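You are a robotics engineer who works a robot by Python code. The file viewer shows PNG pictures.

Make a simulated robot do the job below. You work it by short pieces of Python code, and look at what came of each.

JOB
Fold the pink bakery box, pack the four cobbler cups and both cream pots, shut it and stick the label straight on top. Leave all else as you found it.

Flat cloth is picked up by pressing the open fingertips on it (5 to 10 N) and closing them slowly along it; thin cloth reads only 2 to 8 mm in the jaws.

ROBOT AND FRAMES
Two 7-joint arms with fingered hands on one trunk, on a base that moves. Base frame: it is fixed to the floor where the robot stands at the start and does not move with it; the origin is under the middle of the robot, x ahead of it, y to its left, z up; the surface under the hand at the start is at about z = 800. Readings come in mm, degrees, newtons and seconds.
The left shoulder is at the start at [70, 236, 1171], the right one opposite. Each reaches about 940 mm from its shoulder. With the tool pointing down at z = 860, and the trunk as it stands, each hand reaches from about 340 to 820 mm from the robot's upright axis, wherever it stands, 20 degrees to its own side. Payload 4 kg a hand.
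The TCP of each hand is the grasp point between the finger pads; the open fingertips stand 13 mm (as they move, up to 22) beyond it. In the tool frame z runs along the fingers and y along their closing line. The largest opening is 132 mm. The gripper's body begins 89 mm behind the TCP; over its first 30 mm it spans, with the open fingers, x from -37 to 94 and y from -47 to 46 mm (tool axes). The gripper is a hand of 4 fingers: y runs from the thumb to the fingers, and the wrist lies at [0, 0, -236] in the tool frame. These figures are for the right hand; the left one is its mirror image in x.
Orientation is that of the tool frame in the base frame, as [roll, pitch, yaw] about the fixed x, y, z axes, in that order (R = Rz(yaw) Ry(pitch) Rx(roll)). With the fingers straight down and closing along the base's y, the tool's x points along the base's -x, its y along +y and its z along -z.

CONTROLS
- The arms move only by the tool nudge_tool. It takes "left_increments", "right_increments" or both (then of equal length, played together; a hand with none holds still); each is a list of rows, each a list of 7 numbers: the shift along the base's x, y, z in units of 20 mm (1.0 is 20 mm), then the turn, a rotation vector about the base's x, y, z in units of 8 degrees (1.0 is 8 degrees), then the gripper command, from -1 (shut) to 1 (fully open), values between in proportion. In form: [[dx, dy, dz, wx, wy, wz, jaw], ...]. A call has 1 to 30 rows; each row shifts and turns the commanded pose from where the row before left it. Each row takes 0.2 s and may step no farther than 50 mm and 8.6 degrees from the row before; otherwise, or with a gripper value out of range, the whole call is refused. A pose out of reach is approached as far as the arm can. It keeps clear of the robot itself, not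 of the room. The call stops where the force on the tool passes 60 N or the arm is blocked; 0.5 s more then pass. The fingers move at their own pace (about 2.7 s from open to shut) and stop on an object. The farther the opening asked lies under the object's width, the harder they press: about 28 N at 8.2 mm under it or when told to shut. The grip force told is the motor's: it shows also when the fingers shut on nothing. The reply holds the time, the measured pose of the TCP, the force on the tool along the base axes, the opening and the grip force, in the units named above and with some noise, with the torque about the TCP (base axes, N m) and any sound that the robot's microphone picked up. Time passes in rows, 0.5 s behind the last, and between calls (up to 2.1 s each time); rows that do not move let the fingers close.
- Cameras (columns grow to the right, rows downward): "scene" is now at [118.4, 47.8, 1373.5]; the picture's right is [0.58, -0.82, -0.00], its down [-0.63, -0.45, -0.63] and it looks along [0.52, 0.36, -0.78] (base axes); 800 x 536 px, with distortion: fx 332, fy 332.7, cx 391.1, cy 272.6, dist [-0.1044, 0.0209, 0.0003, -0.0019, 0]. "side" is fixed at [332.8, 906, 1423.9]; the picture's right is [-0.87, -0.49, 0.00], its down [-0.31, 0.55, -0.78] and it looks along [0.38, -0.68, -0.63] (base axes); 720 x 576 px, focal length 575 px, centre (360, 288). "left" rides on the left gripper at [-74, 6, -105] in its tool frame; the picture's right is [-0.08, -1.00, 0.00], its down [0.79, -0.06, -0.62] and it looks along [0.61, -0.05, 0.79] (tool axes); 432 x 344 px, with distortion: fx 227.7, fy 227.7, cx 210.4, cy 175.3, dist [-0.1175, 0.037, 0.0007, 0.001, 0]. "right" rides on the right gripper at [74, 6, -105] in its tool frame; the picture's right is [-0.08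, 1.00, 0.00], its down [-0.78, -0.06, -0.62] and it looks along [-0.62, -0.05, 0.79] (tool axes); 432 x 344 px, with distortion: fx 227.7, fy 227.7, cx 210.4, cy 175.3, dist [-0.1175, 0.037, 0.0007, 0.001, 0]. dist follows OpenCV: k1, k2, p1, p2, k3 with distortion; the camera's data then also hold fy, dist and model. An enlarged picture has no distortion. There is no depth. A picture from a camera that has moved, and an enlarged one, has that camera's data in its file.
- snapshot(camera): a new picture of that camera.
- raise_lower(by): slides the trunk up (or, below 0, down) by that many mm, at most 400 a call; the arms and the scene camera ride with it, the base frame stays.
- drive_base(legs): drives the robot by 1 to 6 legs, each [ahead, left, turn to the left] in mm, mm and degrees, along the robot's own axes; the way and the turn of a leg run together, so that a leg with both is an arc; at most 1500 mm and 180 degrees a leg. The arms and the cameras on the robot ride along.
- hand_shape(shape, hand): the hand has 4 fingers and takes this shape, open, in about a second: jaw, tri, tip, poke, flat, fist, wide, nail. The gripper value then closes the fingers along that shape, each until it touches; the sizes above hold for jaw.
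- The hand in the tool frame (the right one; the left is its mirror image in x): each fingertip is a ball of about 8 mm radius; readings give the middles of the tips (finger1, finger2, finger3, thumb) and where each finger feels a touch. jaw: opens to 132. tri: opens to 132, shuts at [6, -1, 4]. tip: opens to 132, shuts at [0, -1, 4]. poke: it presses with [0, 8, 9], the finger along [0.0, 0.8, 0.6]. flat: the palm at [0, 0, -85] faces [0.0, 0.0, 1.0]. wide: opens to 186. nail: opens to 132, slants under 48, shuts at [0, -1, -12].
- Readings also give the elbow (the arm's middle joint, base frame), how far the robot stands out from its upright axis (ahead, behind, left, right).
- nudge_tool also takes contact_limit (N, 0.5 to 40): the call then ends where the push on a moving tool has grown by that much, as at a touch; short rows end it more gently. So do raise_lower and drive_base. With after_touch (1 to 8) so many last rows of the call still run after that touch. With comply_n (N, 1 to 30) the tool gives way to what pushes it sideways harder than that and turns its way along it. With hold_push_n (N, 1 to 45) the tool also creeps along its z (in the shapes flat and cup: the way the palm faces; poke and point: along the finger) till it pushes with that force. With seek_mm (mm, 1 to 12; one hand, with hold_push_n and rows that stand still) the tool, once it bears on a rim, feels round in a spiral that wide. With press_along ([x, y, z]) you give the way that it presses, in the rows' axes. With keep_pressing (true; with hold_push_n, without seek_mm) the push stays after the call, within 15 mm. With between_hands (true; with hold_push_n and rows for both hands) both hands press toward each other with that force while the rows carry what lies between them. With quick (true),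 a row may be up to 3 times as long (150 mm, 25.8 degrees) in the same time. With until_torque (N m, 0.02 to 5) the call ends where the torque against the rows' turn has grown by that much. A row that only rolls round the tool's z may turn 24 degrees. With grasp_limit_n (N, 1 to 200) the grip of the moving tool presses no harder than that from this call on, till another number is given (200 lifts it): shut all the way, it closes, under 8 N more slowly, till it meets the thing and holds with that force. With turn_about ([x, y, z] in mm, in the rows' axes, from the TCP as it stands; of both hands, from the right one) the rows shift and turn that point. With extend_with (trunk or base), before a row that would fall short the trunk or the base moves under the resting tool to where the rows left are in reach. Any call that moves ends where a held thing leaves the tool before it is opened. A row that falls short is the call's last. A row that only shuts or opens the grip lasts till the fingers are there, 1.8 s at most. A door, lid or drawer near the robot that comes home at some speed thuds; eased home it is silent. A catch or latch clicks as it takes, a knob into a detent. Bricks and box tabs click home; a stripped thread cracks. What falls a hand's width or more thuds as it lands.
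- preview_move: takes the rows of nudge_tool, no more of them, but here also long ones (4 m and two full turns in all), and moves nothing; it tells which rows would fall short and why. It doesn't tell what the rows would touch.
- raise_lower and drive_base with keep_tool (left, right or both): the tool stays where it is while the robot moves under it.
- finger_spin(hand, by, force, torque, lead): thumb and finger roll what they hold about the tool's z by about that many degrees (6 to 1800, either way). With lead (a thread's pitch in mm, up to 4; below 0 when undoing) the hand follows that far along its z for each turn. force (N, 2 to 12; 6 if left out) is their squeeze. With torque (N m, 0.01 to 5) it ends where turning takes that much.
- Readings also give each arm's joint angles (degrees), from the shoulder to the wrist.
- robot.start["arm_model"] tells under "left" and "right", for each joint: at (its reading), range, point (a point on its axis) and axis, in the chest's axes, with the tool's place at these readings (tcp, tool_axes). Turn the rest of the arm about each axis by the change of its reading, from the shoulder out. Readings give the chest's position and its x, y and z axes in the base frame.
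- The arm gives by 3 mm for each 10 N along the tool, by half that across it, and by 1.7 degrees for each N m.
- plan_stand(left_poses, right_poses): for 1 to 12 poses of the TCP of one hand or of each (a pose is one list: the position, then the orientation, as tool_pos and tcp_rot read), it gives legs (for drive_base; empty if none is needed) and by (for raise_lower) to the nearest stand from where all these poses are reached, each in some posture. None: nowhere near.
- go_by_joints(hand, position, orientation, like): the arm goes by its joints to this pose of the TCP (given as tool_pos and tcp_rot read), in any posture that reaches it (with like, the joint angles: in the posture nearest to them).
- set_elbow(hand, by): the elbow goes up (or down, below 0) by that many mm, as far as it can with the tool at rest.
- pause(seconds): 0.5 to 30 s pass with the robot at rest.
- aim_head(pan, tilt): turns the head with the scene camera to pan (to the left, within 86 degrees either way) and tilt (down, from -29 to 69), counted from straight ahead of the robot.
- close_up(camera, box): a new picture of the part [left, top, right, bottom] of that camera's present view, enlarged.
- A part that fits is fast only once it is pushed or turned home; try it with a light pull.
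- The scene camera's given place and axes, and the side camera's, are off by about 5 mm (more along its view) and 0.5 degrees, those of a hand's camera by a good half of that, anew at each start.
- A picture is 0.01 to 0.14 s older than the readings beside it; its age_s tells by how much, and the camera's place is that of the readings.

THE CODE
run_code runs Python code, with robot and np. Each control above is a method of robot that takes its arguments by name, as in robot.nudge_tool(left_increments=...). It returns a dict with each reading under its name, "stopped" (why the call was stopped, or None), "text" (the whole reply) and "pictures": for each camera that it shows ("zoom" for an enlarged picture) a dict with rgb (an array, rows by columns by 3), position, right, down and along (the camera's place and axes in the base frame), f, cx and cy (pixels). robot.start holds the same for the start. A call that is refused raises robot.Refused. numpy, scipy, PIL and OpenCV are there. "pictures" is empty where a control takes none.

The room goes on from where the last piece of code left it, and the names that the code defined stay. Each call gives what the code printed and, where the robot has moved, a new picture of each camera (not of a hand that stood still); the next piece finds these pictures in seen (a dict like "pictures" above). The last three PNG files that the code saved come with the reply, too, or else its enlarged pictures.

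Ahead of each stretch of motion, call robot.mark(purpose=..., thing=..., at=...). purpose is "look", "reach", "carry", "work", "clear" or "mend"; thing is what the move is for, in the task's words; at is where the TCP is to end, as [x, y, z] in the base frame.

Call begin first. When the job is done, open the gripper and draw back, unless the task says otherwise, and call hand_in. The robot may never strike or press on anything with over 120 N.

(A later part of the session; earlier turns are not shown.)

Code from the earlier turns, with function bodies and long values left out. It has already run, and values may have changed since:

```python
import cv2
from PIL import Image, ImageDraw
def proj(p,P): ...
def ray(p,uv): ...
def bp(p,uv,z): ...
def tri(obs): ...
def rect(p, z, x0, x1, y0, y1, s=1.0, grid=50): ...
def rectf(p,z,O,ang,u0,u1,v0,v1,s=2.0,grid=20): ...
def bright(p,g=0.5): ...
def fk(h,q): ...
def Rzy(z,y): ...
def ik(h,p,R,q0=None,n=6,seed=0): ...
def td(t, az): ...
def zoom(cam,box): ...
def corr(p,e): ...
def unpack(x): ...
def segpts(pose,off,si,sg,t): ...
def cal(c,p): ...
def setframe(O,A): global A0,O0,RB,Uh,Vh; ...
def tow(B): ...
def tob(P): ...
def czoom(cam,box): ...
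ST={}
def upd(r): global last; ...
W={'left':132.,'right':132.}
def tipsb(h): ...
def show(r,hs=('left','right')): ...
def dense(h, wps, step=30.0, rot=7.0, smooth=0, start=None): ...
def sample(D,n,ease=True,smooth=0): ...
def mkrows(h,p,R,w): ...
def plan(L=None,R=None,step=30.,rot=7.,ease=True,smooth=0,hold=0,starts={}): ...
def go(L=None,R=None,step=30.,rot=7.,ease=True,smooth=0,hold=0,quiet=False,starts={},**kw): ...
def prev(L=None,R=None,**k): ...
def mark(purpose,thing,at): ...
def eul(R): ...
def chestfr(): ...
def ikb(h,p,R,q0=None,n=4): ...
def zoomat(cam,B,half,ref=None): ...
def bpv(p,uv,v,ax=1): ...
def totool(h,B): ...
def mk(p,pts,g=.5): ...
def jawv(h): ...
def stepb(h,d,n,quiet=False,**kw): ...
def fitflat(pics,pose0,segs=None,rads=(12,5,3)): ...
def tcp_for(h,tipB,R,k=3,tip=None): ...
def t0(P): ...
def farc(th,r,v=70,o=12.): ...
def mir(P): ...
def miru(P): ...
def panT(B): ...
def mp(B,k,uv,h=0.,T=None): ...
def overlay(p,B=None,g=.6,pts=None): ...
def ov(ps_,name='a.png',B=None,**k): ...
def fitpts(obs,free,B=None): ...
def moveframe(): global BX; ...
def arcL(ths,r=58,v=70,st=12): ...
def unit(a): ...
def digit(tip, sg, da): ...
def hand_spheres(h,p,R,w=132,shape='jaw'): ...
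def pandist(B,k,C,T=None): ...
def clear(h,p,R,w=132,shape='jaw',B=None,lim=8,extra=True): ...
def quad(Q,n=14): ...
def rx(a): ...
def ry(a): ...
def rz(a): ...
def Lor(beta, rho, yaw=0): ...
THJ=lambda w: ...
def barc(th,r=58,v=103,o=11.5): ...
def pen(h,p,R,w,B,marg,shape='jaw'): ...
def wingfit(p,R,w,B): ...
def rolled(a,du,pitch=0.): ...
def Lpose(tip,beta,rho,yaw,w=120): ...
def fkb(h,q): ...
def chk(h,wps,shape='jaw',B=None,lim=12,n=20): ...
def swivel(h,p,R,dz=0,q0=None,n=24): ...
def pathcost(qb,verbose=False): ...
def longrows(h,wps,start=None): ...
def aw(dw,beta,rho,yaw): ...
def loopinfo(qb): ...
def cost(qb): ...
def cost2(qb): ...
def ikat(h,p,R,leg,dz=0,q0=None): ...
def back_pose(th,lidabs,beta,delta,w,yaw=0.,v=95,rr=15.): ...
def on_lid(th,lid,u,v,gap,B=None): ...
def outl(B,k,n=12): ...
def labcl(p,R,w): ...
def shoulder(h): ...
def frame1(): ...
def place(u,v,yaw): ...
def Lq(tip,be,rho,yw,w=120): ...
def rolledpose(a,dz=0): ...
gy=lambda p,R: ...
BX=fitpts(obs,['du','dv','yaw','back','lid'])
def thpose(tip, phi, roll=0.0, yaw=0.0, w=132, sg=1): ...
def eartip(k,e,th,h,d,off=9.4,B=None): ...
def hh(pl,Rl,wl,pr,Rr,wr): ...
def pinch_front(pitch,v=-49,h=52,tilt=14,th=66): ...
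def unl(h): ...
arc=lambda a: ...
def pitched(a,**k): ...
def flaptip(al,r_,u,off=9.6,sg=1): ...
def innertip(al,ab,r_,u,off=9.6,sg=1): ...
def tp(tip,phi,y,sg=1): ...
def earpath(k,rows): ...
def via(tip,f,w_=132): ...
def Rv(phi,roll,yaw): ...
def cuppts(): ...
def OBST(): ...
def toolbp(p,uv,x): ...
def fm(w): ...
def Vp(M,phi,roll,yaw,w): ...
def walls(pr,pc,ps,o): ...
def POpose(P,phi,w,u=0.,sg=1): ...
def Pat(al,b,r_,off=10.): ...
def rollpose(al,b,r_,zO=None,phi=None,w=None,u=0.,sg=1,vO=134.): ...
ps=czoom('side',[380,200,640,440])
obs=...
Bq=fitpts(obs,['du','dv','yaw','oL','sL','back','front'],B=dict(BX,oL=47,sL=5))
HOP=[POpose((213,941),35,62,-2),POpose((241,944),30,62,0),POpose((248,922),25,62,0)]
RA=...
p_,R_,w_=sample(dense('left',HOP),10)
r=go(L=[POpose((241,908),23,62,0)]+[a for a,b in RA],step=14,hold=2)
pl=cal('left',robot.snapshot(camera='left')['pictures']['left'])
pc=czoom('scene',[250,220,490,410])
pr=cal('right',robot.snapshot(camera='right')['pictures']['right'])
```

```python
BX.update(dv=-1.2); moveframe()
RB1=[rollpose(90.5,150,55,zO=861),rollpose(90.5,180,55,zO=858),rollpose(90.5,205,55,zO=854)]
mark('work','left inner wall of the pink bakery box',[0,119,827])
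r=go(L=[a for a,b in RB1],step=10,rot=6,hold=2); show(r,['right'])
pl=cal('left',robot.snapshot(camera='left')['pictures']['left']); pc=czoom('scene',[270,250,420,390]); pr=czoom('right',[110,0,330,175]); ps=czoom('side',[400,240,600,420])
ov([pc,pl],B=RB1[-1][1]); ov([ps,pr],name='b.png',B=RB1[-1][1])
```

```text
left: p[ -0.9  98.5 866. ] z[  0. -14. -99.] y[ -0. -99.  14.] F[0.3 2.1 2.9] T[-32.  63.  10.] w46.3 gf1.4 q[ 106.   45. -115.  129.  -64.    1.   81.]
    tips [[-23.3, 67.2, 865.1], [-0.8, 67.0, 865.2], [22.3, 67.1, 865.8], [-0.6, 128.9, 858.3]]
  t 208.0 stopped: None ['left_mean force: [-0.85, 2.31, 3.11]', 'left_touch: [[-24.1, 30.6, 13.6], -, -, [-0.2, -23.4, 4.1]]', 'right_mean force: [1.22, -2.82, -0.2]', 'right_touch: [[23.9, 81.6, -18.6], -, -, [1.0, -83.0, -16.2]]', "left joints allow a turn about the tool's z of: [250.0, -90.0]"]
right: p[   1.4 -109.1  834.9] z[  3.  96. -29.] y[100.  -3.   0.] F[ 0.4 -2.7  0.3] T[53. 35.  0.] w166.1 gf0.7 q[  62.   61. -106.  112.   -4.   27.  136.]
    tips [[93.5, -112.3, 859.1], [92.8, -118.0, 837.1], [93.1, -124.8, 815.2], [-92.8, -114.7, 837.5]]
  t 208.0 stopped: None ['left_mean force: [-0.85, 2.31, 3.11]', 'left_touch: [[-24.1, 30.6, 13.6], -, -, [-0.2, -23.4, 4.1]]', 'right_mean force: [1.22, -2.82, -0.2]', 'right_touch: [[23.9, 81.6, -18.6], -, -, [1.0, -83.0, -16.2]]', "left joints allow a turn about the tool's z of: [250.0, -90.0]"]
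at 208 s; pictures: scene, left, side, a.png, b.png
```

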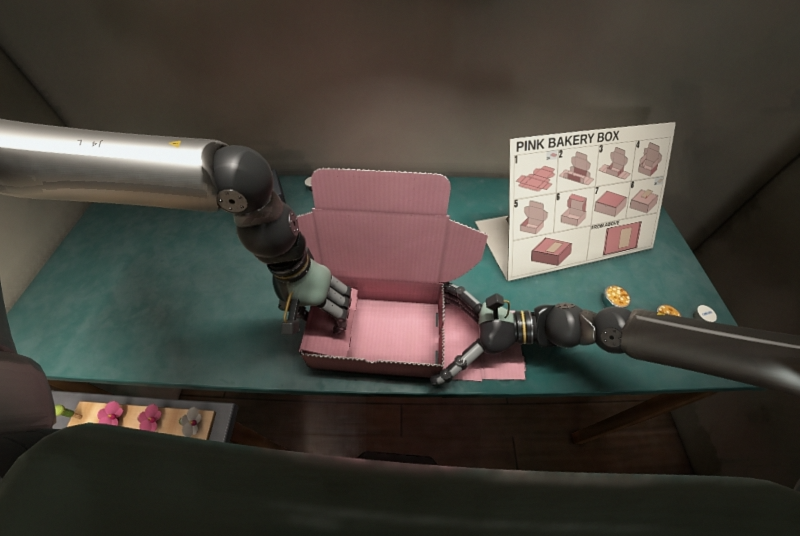

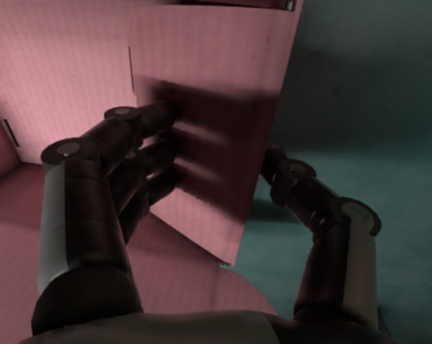

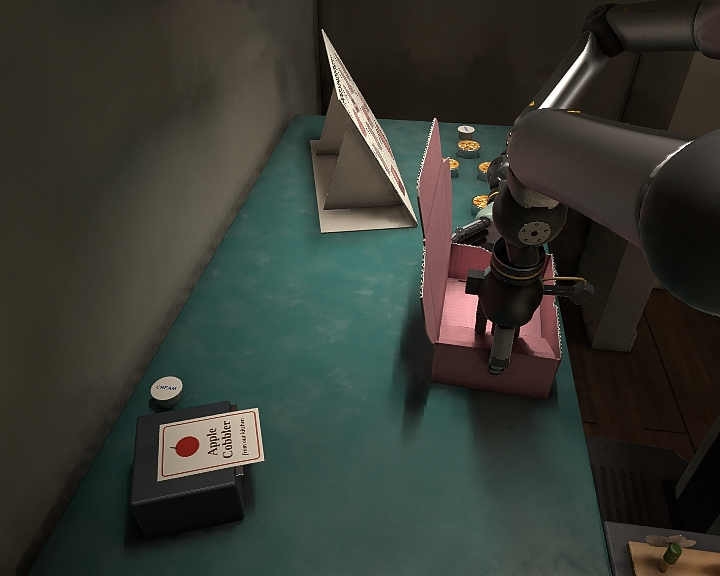

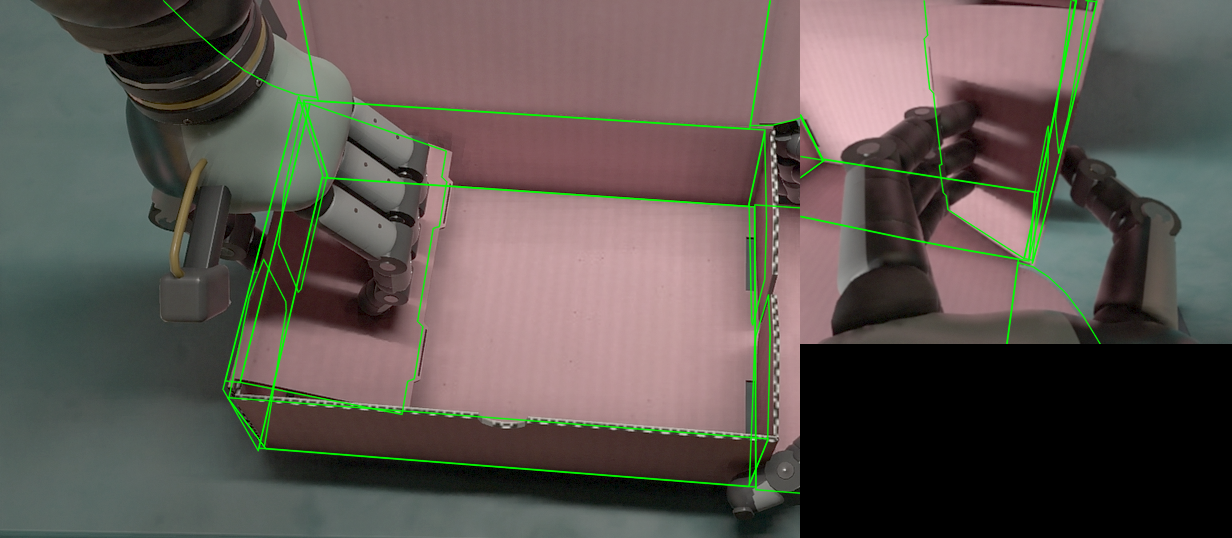

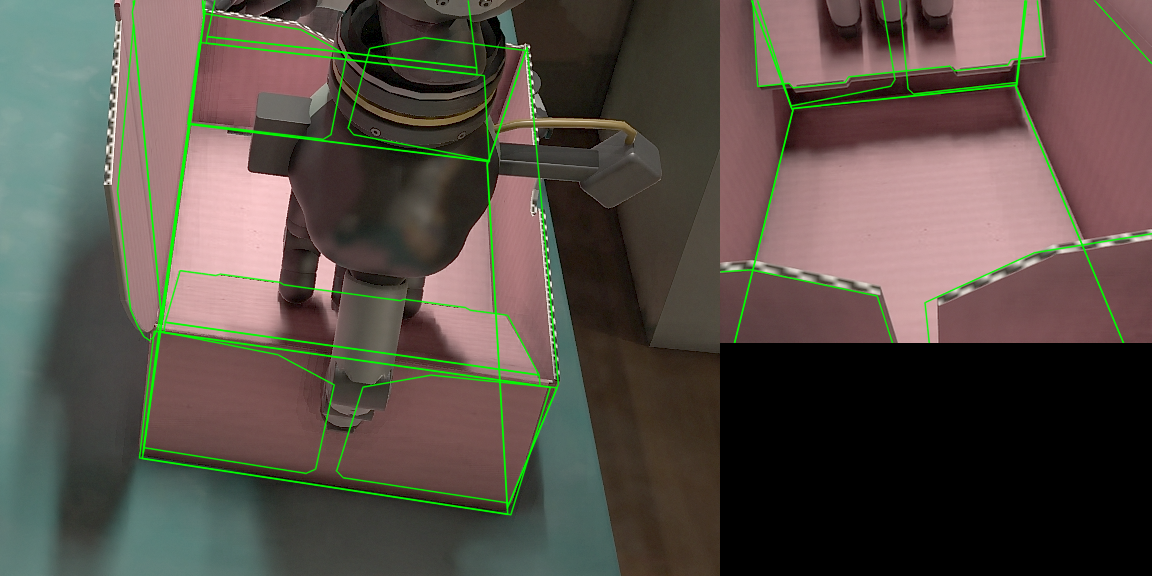

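```python
BX.update(dv=-2.3); moveframe()
RB2=[rollpose(90.5,232,55,zO=841),rollpose(90.5,252,55,zO=829),rollpose(90.5,268,57,zO=821.5)]
r=go(L=[a for a,b in RB2],step=7,rot=5,hold=3,grasp_limit_n=20); show(r,['right']); print(r['text'][-600:])
pl=cal('left',robot.snapshot(camera='left')['pictures']['left']); pc=czoom('scene',[270,250,420,390]); pr=czoom('right',[120,0,300,110]); ps=czoom('side',[400,260,600,420])
Image.fromarray(np.hstack([bright(pc,.6)[:,:700],cv2.resize(bright(pr,.5),(int(pr['rgb'].shape[1]*538/pr['rgb'].shape[0]),538))])).save('a.png'); ov([ps,pl],name='b.png',B=RB2[-1][1])
```

```text
left: p[  1.  118.3 825. ] z[  -1.   -1. -100.] y[  -0. -100.    1.] F[ 0.7 -0.2  1.1] T[-13.  25. -50.] w28.8 gf12.6 q[ 103.   39. -120.  125.  -66.   -4.   82.]
    tips [[-22.0, 96.0, 821.1], [0.6, 96.9, 820.6], [23.9, 96.7, 819.6], [1.2, 139.6, 822.3]]
  t 210.6 stopped: stopped in row 11 (right hand): the held thing left the tool; the commanded pose is now the measured one ['left_mean force: [0.2, -0.66, 1.55]', 'left_touch: [[-22.7, 15.7, 7.1], [-0.1, 15.7, 7.2], [23.1, 16.0, 7.1], [-0.2, -13.4, 3.1]]', 'right_mean force: [-0.3, -0.01, -0.18]', "left joints allow a turn about the tool's z of: [260.0, -90.0]", 'stopped in row 11 (right hand): the held thing left the tool; the commanded pose is now the measured one']
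right: p[   1.9 -105.2  834.5] z[  3.  96. -29.] y[100.  -3.   1.] F[-0.8 -0.3  0. ] T[ 32. -31.  30.] w172.5 gf0.1 q[  62.   61. -106.  112.   -4.   27.  136.]
    tips [[97.0, -110.0, 859.5], [95.5, -116.2, 837.3], [95.7, -123.4, 815.0], [-94.9, -111.3, 837.4]]
  t 210.6 stopped: stopped in row 11 (right hand): the held thing left the tool; the commanded pose is now the measured one ['left_mean force: [0.2, -0.66, 1.55]', 'left_touch: [[-22.7, 15.7, 7.1], [-0.1, 15.7, 7.2], [23.1, 16.0, 7.1], [-0.2, -13.4, 3.1]]', 'right_mean force: [-0.3, -0.01, -0.18]', "left joints allow a turn about the tool's z of: [260.0, -90.0]", 'stopped in row 11 (right hand): the held thing left the tool; the commanded pose is now the measured one']
.1], [-23.6, 94.2, -8.5], [0.6, -96.5, -10.0]]
right_joint angles: [62.2, 60.7, -106.5, 111.9, -4.0, 27.1, 136.1]
right_elbow: [491.2, -376.7, 1109.0]
left joints allow a turn about the tool's z of: [260.0, -90.0]
trunk travel left (down, up): [-684.0, 256.0]
robot x, y, heading: [105.7, 51.1, 17.6]
stands out: [514.0, 288.0, 512.0, 601.0]
chest position: [112.0, 51.4, 1204.0]
chest axes: [[0.9531, 0.3027, -0.003], [-0.3027, 0.9531, 0.0004], [0.003, 0.0005, 1.0]]
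head pan, tilt: [4.9, 54.0]
stopped in row 11 (right hand): the held thing left the tool; the commanded pose is now the measured one
at 211 s; pictures: scene, right, left, side, a.png, b.png
```

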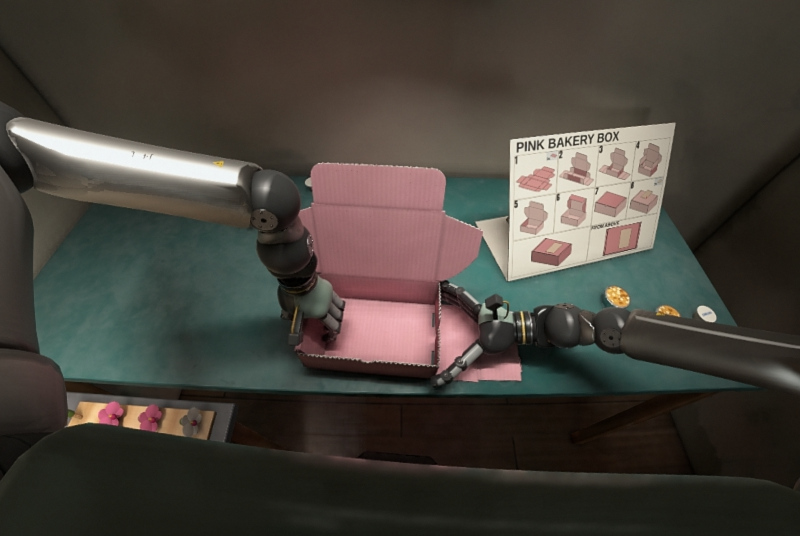

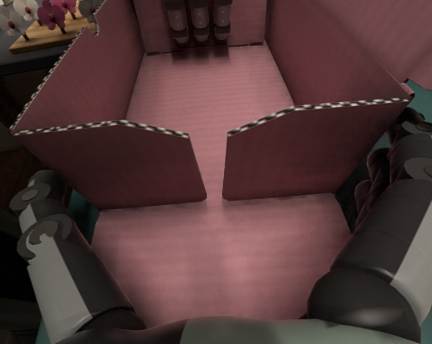

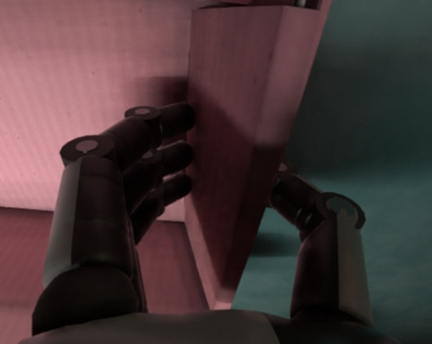

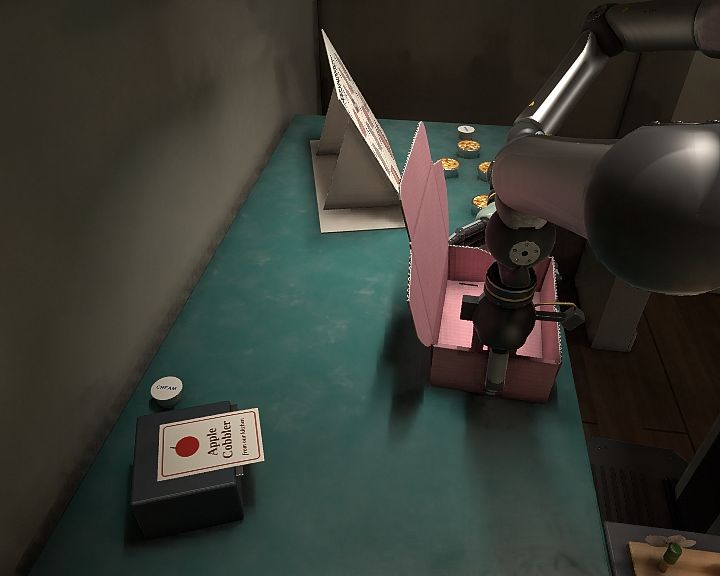

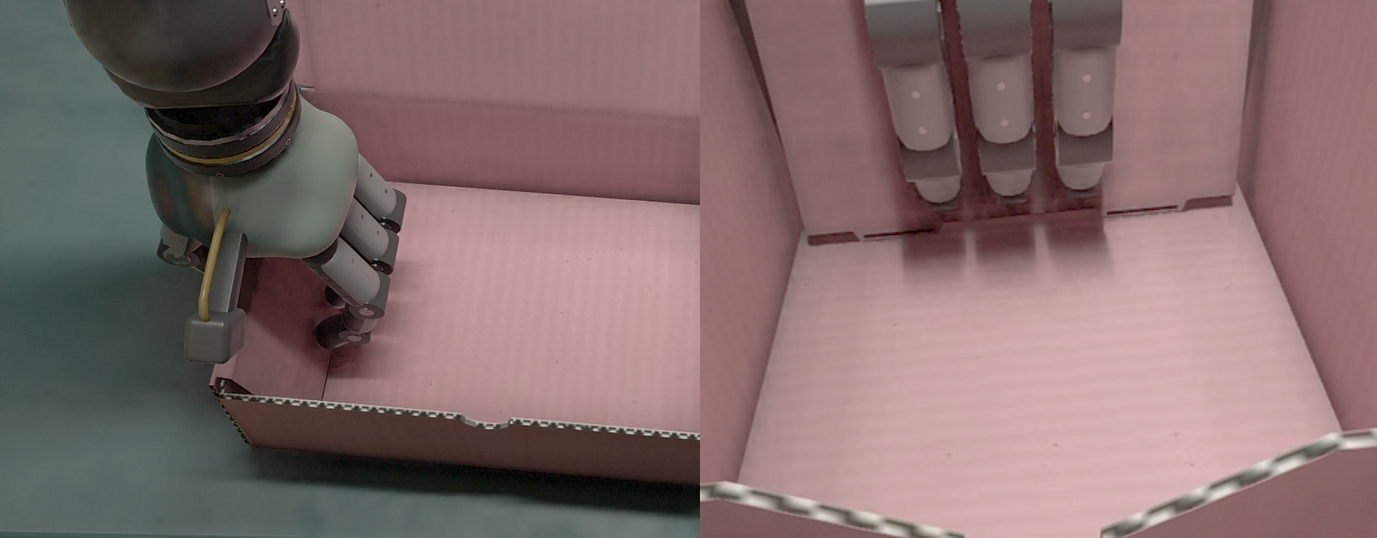

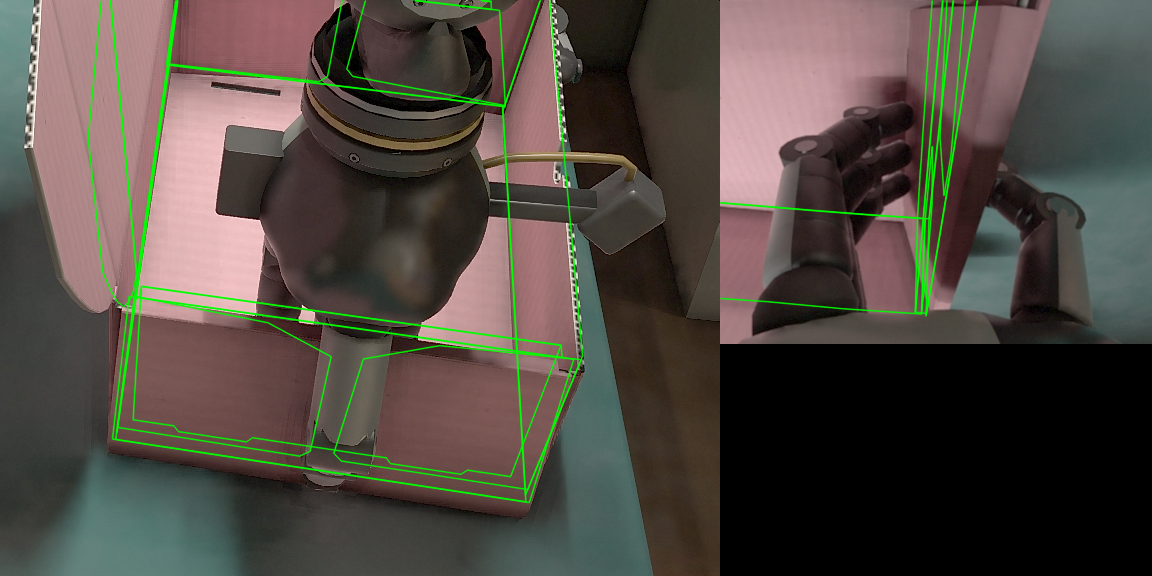

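```python
r=robot.pause(seconds=.5); show(r,['left']); print(r['left_fingertips'])
pl=czoom('left',[130,0,350,340]); pr=czoom('right',[120,0,300,110]); pc=czoom('scene',[280,320,360,385])
f=lambda im:cv2.resize(im,(int(im.shape[1]*560/im.shape[0]),560),interpolation=cv2.INTER_CUBIC)
Image.fromarray(np.hstack([f(bright(pl,.45)),f(bright(pc,.5))])).save('a.png'); Image.fromarray(f(bright(pr,.5))).save('b.png')
```

```text
left: p[  0.9 118.4 824.9] z[  -1.   -1. -100.] y[  -0. -100.    1.] F[-0.6  1.1  1.2] T[-67.  21.  10.] w26.2 gf19.5 q[ 103.   39. -120.  125.  -66.   -4.   82.]
    tips [[-21.9, 98.9, 820.5], [0.5, 98.5, 819.9], [23.6, 97.7, 820.8], [1.1, 138.3, 823.7]]
  t 211.5 stopped: None ['left_mean force: [-0.22, 0.87, 1.15]', 'left_touch: [[-23.8, 13.7, 6.3], [0.1, 15.2, 6.6], [21.8, 15.5, 6.1], [0.2, -13.8, 1.3]]', 'right_mean force: [0.27, -0.11, 0.19]']
[[-22.7, 19.5, 4.7], [-0.3, 19.8, 5.2], [22.8, 20.6, 4.2], [0.2, -19.9, 1.0]]
at 212 s; pictures: scene, left, side, a.png, b.png
```

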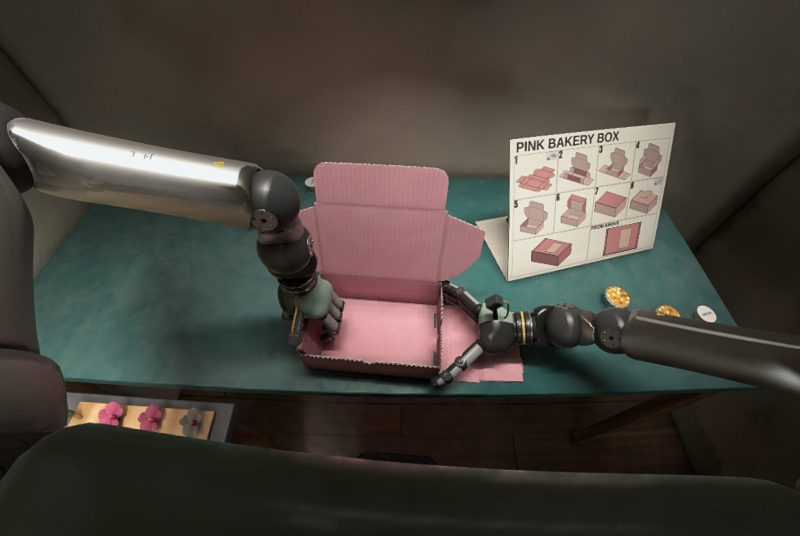

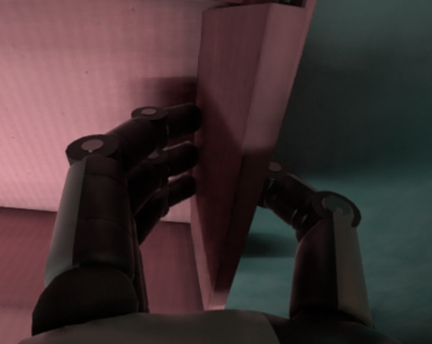

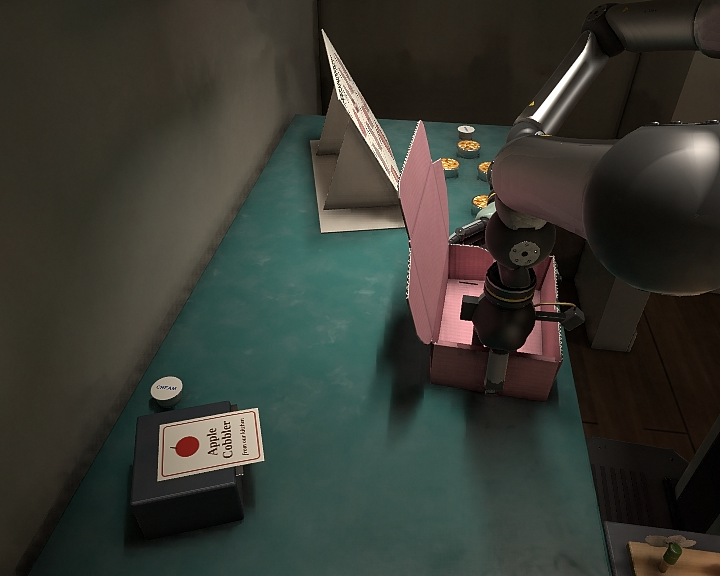

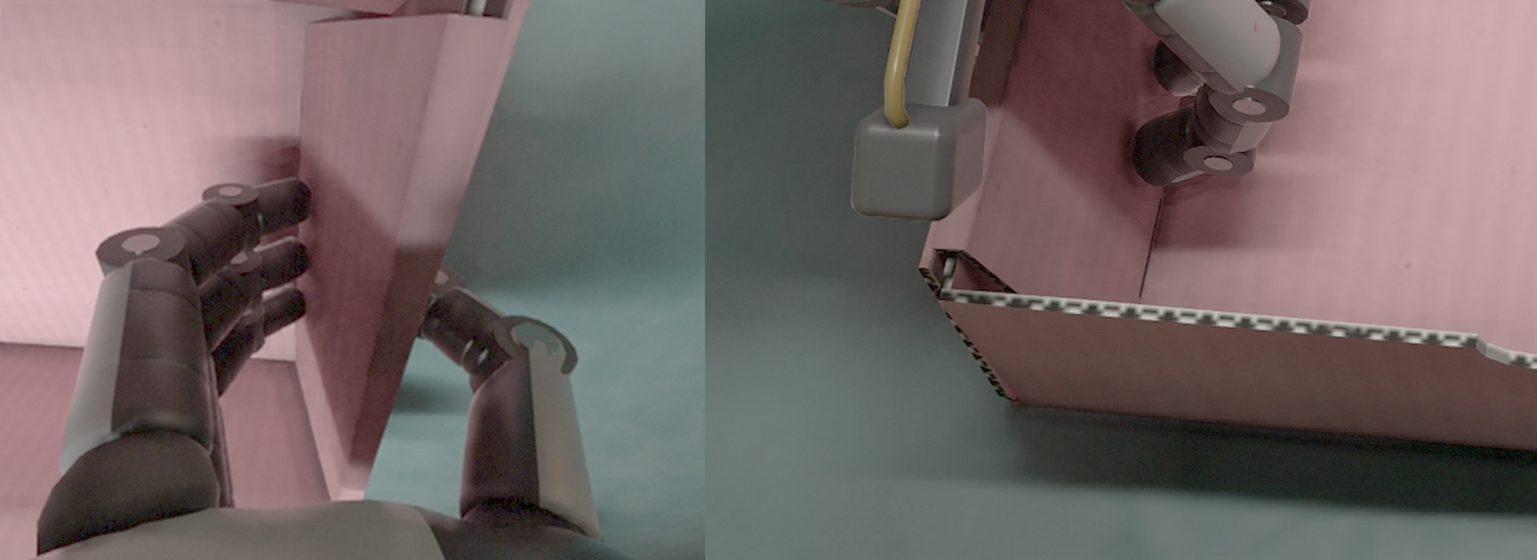

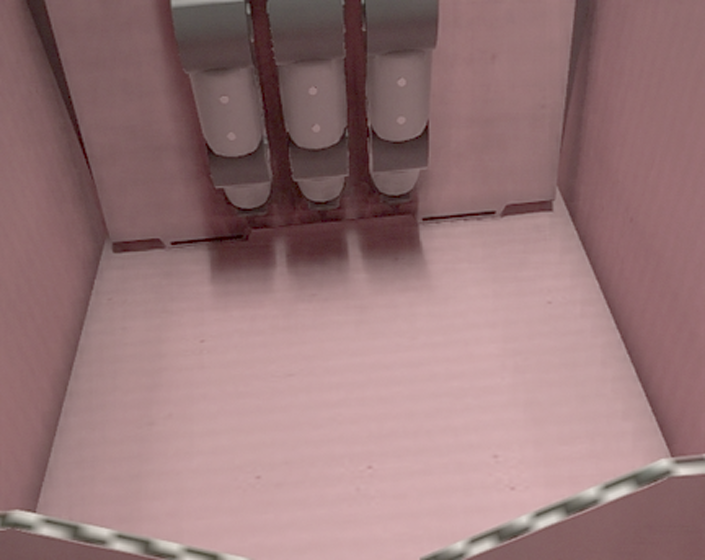

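```python
pc=czoom('scene',[270,250,470,400]); pr=cal('right',robot.snapshot(camera='right')['pictures']['right']); ps=czoom('side',[390,220,610,420])
B=dict(BX,dv=7,back=84,front=87,oL=88,sL=60,iL=103)
ov([pc,pr],B=B); ov([ps],name='b.png',B=B)
Image.fromarray(np.hstack([bright(pc,.6),np.pad(bright(ps,.6),((0,0),(0,0),(0,0)))[:538]])).save('c.png')
```

```text
at 213 s; pictures: a.png, b.png, c.png
```

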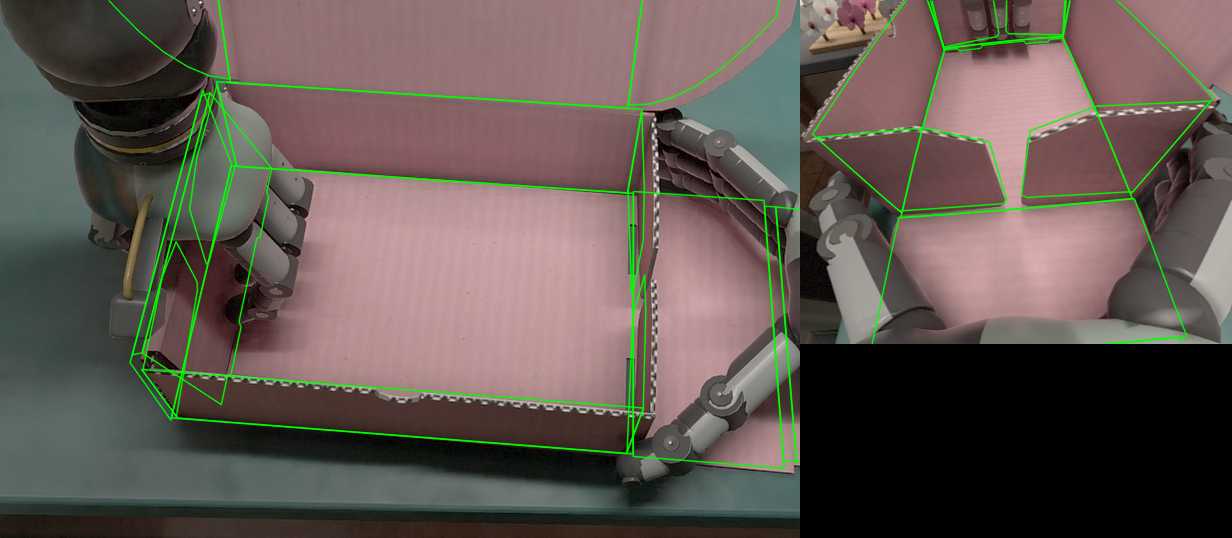

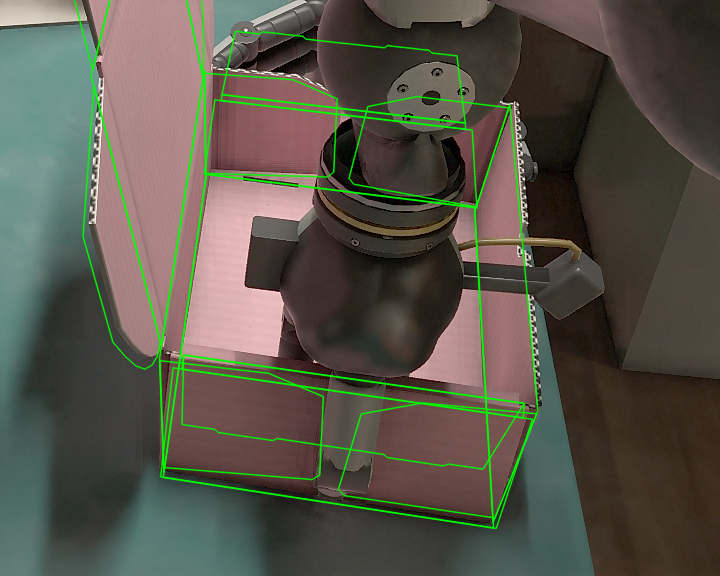

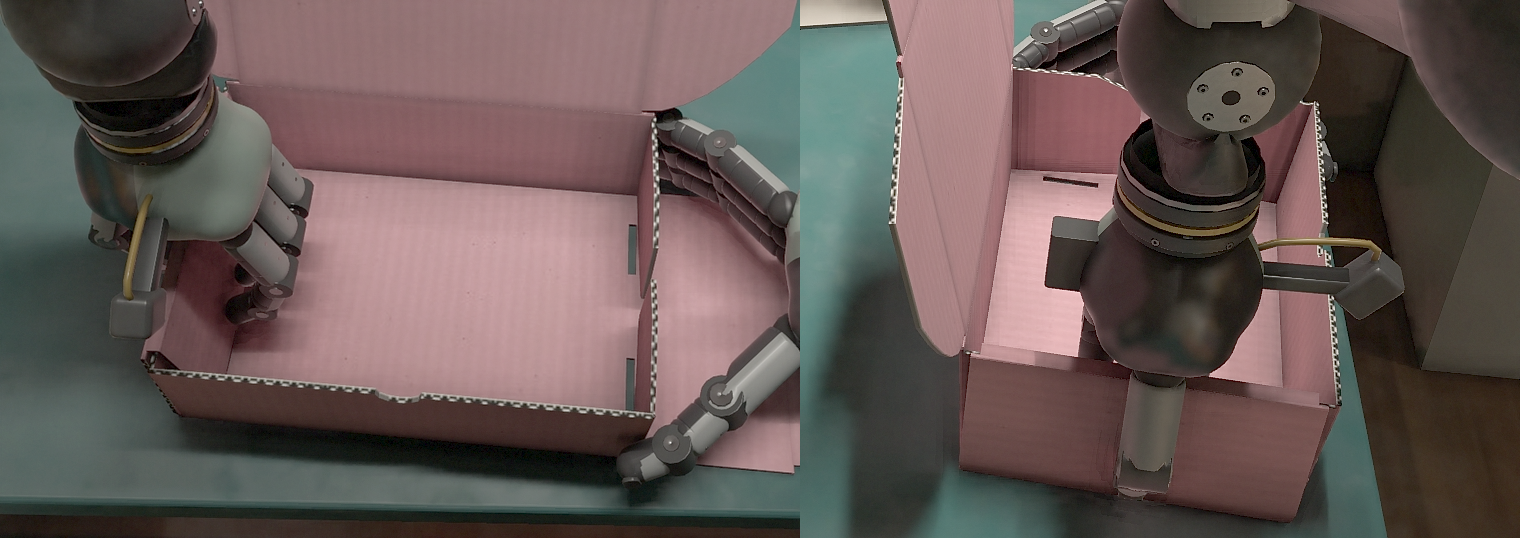

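```python
prz=czoom('right',[120,0,300,110]); plf=cal('left',robot.snapshot(camera='left')['pictures']['left']); print(prz['rgb'].shape)
sc=prz['rgb'].shape[0]/560
obs=[(pc,(227,82),'back',(157,119.5)),(pc,(654,113),'back',(157,-119.5)),(pc,(653,415),'front',(-157,-119.5)),(pc,(152,371),'front',(-157,119.5)),(pc,(632,225),'base',(58.5,-116.5,1.35)),(pc,(630,409),'base',(-58.5,-116.5,1.35)),(pc,(793,472),'oR',(-80.3,-201.3)),
(ps,(213,68),'back',(157,-119.5)),(ps,(516,103),'front',(-157,-119.5)),(ps,(539,405),'front',(-157,119.5)),(ps,(243,178),'base',(58.5,-116.5,1.35)),(ps,(298,185),'base',(25.5,-116.5,1.35)),(ps,(160,469),'oL',(80.3,123,-1.35)),(ps,(494,522),'oL',(-80.3,123,-1.35)),(ps,(162,353),'oL',(80.3,201.3,-1.35)),(ps,(528,408),'oL',(-80.3,201.3,-1.35)),(ps,(92,223),'wL',(281,180.7)),
(pr,(418,102),'back',(157,-119.5)),(pr,(3,138),'front',(-157,-119.5)),(prz,(111*sc,241*sc),'iL',(-73.3,284,-1.35)),(prz,(553*sc,200*sc),'iL',(73.3,284,-1.35)),(pc,(161,352),'iL',(-76.3,208,-1.35)),(pc,(142,359),'oL',(-80.3,201.3,-1.35))]
Bq=fitpts(obs,['du','dv','yaw','back','front','lid','oL','sL','iL'],B=dict(B,dv=2))
ov([prz,plf],B=Bq)
T_=panT(Bq); print(pandist(Bq,'iL',tipsb('left')[:3],T_),pandist(Bq,'oL',tipsb('left')[3:],T_), mp(Bq,'iL',(40,287)))
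```

```text
(343, 432, 3)
{'du': 0.1, 'dv': 1.8, 'yaw': -0.6, 'back': 85.1, 'front': 85.5, 'lid': -8.8, 'oL': 90.1, 'sL': 74.5, 'iL': 95.7} res [0.1 0.7 0.4 1.2 0.9 4.2 0.6 2.9 1.3 0.6 0.7 0.4 0.9 0.9 4.5 0.5 0.6 2.3 2.4 0.3 0.7 0.6 0.6]
(array([7.8, 7.7, 8.4]), array([[-23. , 270.6,  -9.1],
       [ -0.6, 271.3,  -9.1],
       [ 22.5, 270.5,  -9.8]])) (array([12.1]), array([[ -0.5, 146.1, -13.5]])) [ 41.2 104.4 802.8]
at 213 s; pictures: a.png
```

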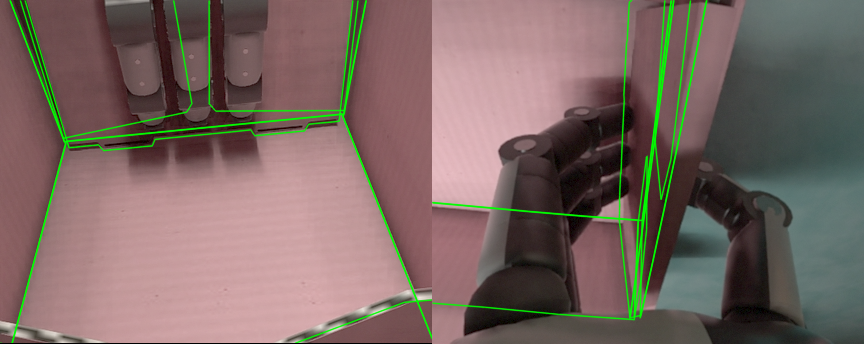

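```python
r=robot.snapshot(camera='left'); print(r['text'][:1500]); 
if 'left_tool_pos' in r: show(r)
```

```text
taken
at 213 s; pictures: none, as the robot has not moved
```

```python
mark('work','front and back walls of the pink bakery box',ST['right']['p'])
W['right']=167.
r=robot.nudge_tool(right_increments=[[0,0,0,0,0,0,jawv('right')]]*4); show(r); print(r['left_fingertips'])
prz=czoom('right',[120,0,300,110]); plf=cal('left',robot.snapshot(camera='left')['pictures']['left']); pc=czoom('scene',[270,250,470,400])
Image.fromarray(np.hstack([f(bright(prz,.5)),f(bright(pc,.6))])).save('a.png')
```

```text
left: p[  1.  118.8 824.5] z[  -1.   -1. -100.] y[  -0. -100.    1.] F[-0.5  2.1  1.1] T[-38. -19.  10.] w21.7 gf20.3 q[ 103.   39. -120.  125.  -66.   -4.   82.]
    tips [[-21.9, 102.7, 820.7], [1.0, 102.3, 820.7], [23.8, 103.0, 821.0], [0.5, 134.0, 823.8]]
right: p[   2.  -105.7  834.4] z[  3.  96. -29.] y[100.  -3.   0.] F[ 0.7 -1.1  1. ] T[ -6.  13. -30.] w164.1 gf1.3 q[  62.   61. -106.  112.   -4.   27.  136.]
    tips [[93.7, -107.6, 858.8], [91.3, -113.2, 836.4], [90.1, -119.9, 815.1], [-91.4, -109.4, 836.7]]
  t 214.3 stopped: None ['left_mean force: [-0.51, 1.97, 0.09]', 'left_touch: [[-23.9, 10.0, 3.5], [0.4, 9.4, 4.2], [23.1, 9.7, 5.6], [0.2, -8.2, 1.6]]', 'right_mean force: [0.29, -2.06, 0.48]', 'right_touch: [[23.8, 81.9, -17.2], -, -, [1.3, -82.3, -13.0]]', "right joints allow a turn about the tool's z of: [40.0, -320.0]"]
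[[-22.9, 16.1, 4.1], [0.0, 16.4, 3.9], [22.8, 15.7, 3.5], [-0.5, -15.2, 0.6]]
at 214 s; pictures: scene, right, side, a.png
```

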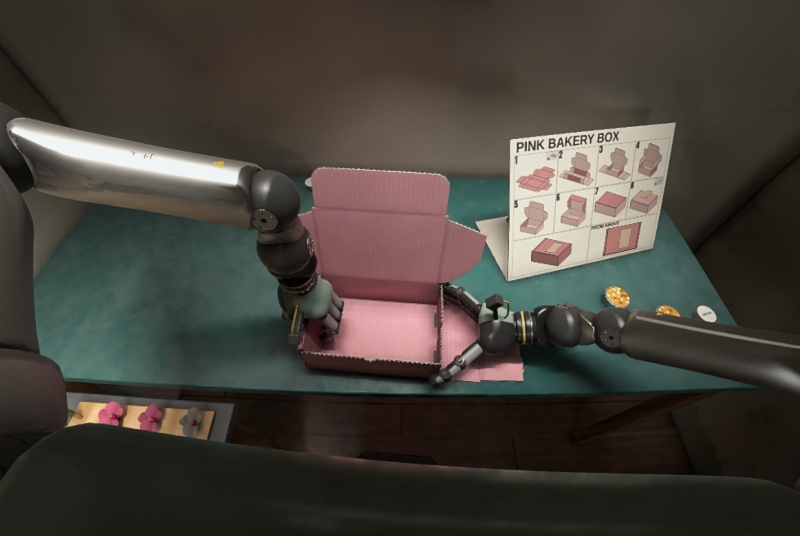

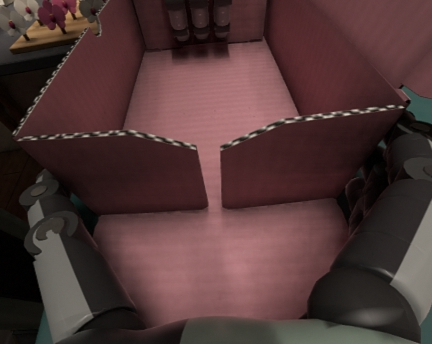

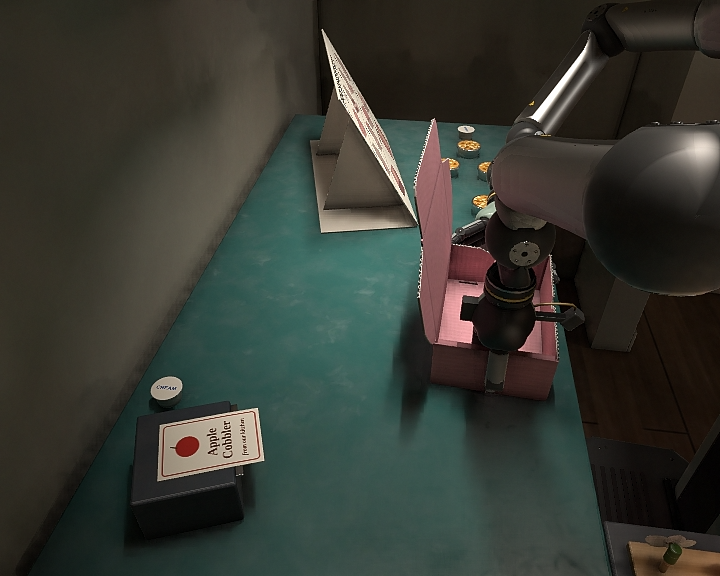

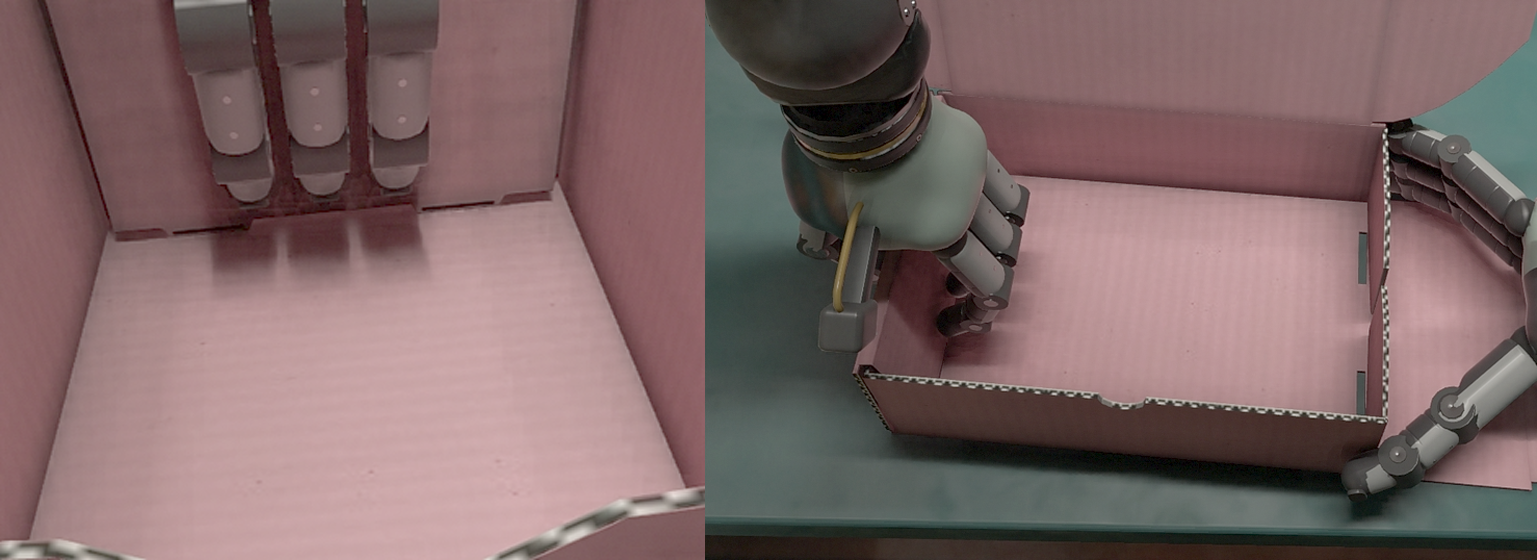

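```python
r=robot.pause(seconds=.5); show(r,['left'])
pc=czoom('scene',[290,335,335,370]); prz=czoom('right',[135,15,215,65]); prz2=czoom('right',[200,15,280,65]); ps=czoom('side',[520,340,580,410])
Image.fromarray(np.hstack([f(bright(pc,.5)),f(bright(ps,.5))])).save('a.png'); Image.fromarray(np.hstack([f(bright(prz,.5)),f(bright(prz2,.5))])).save('b.png')
```

```text
left: p[  1.  118.6 824.5] z[  -1.   -1. -100.] y[  -0. -100.    1.] F[ 0.8  2.4 -1.5] T[-26.  19. -20.] w21.7 gf20.5 q[ 103.   39. -120.  125.  -66.   -4.   82.]
    tips [[-21.9, 102.5, 820.7], [1.0, 102.1, 820.7], [23.8, 102.8, 821.0], [0.6, 133.7, 823.8]]
  t 214.8 stopped: None ['left_mean force: [-0.91, 2.22, 0.1]', 'left_touch: [[-23.3, 8.7, 4.2], [-0.4, 10.3, 3.1], [23.2, 8.9, 3.9], [0.8, -7.8, 0.5]]', 'right_mean force: [0.73, -1.82, 0.32]', 'right_touch: [[23.6, 80.7, -17.2], -, -, [1.2, -80.4, -13.2]]']
at 215 s; pictures: scene, side, a.png, b.png
```

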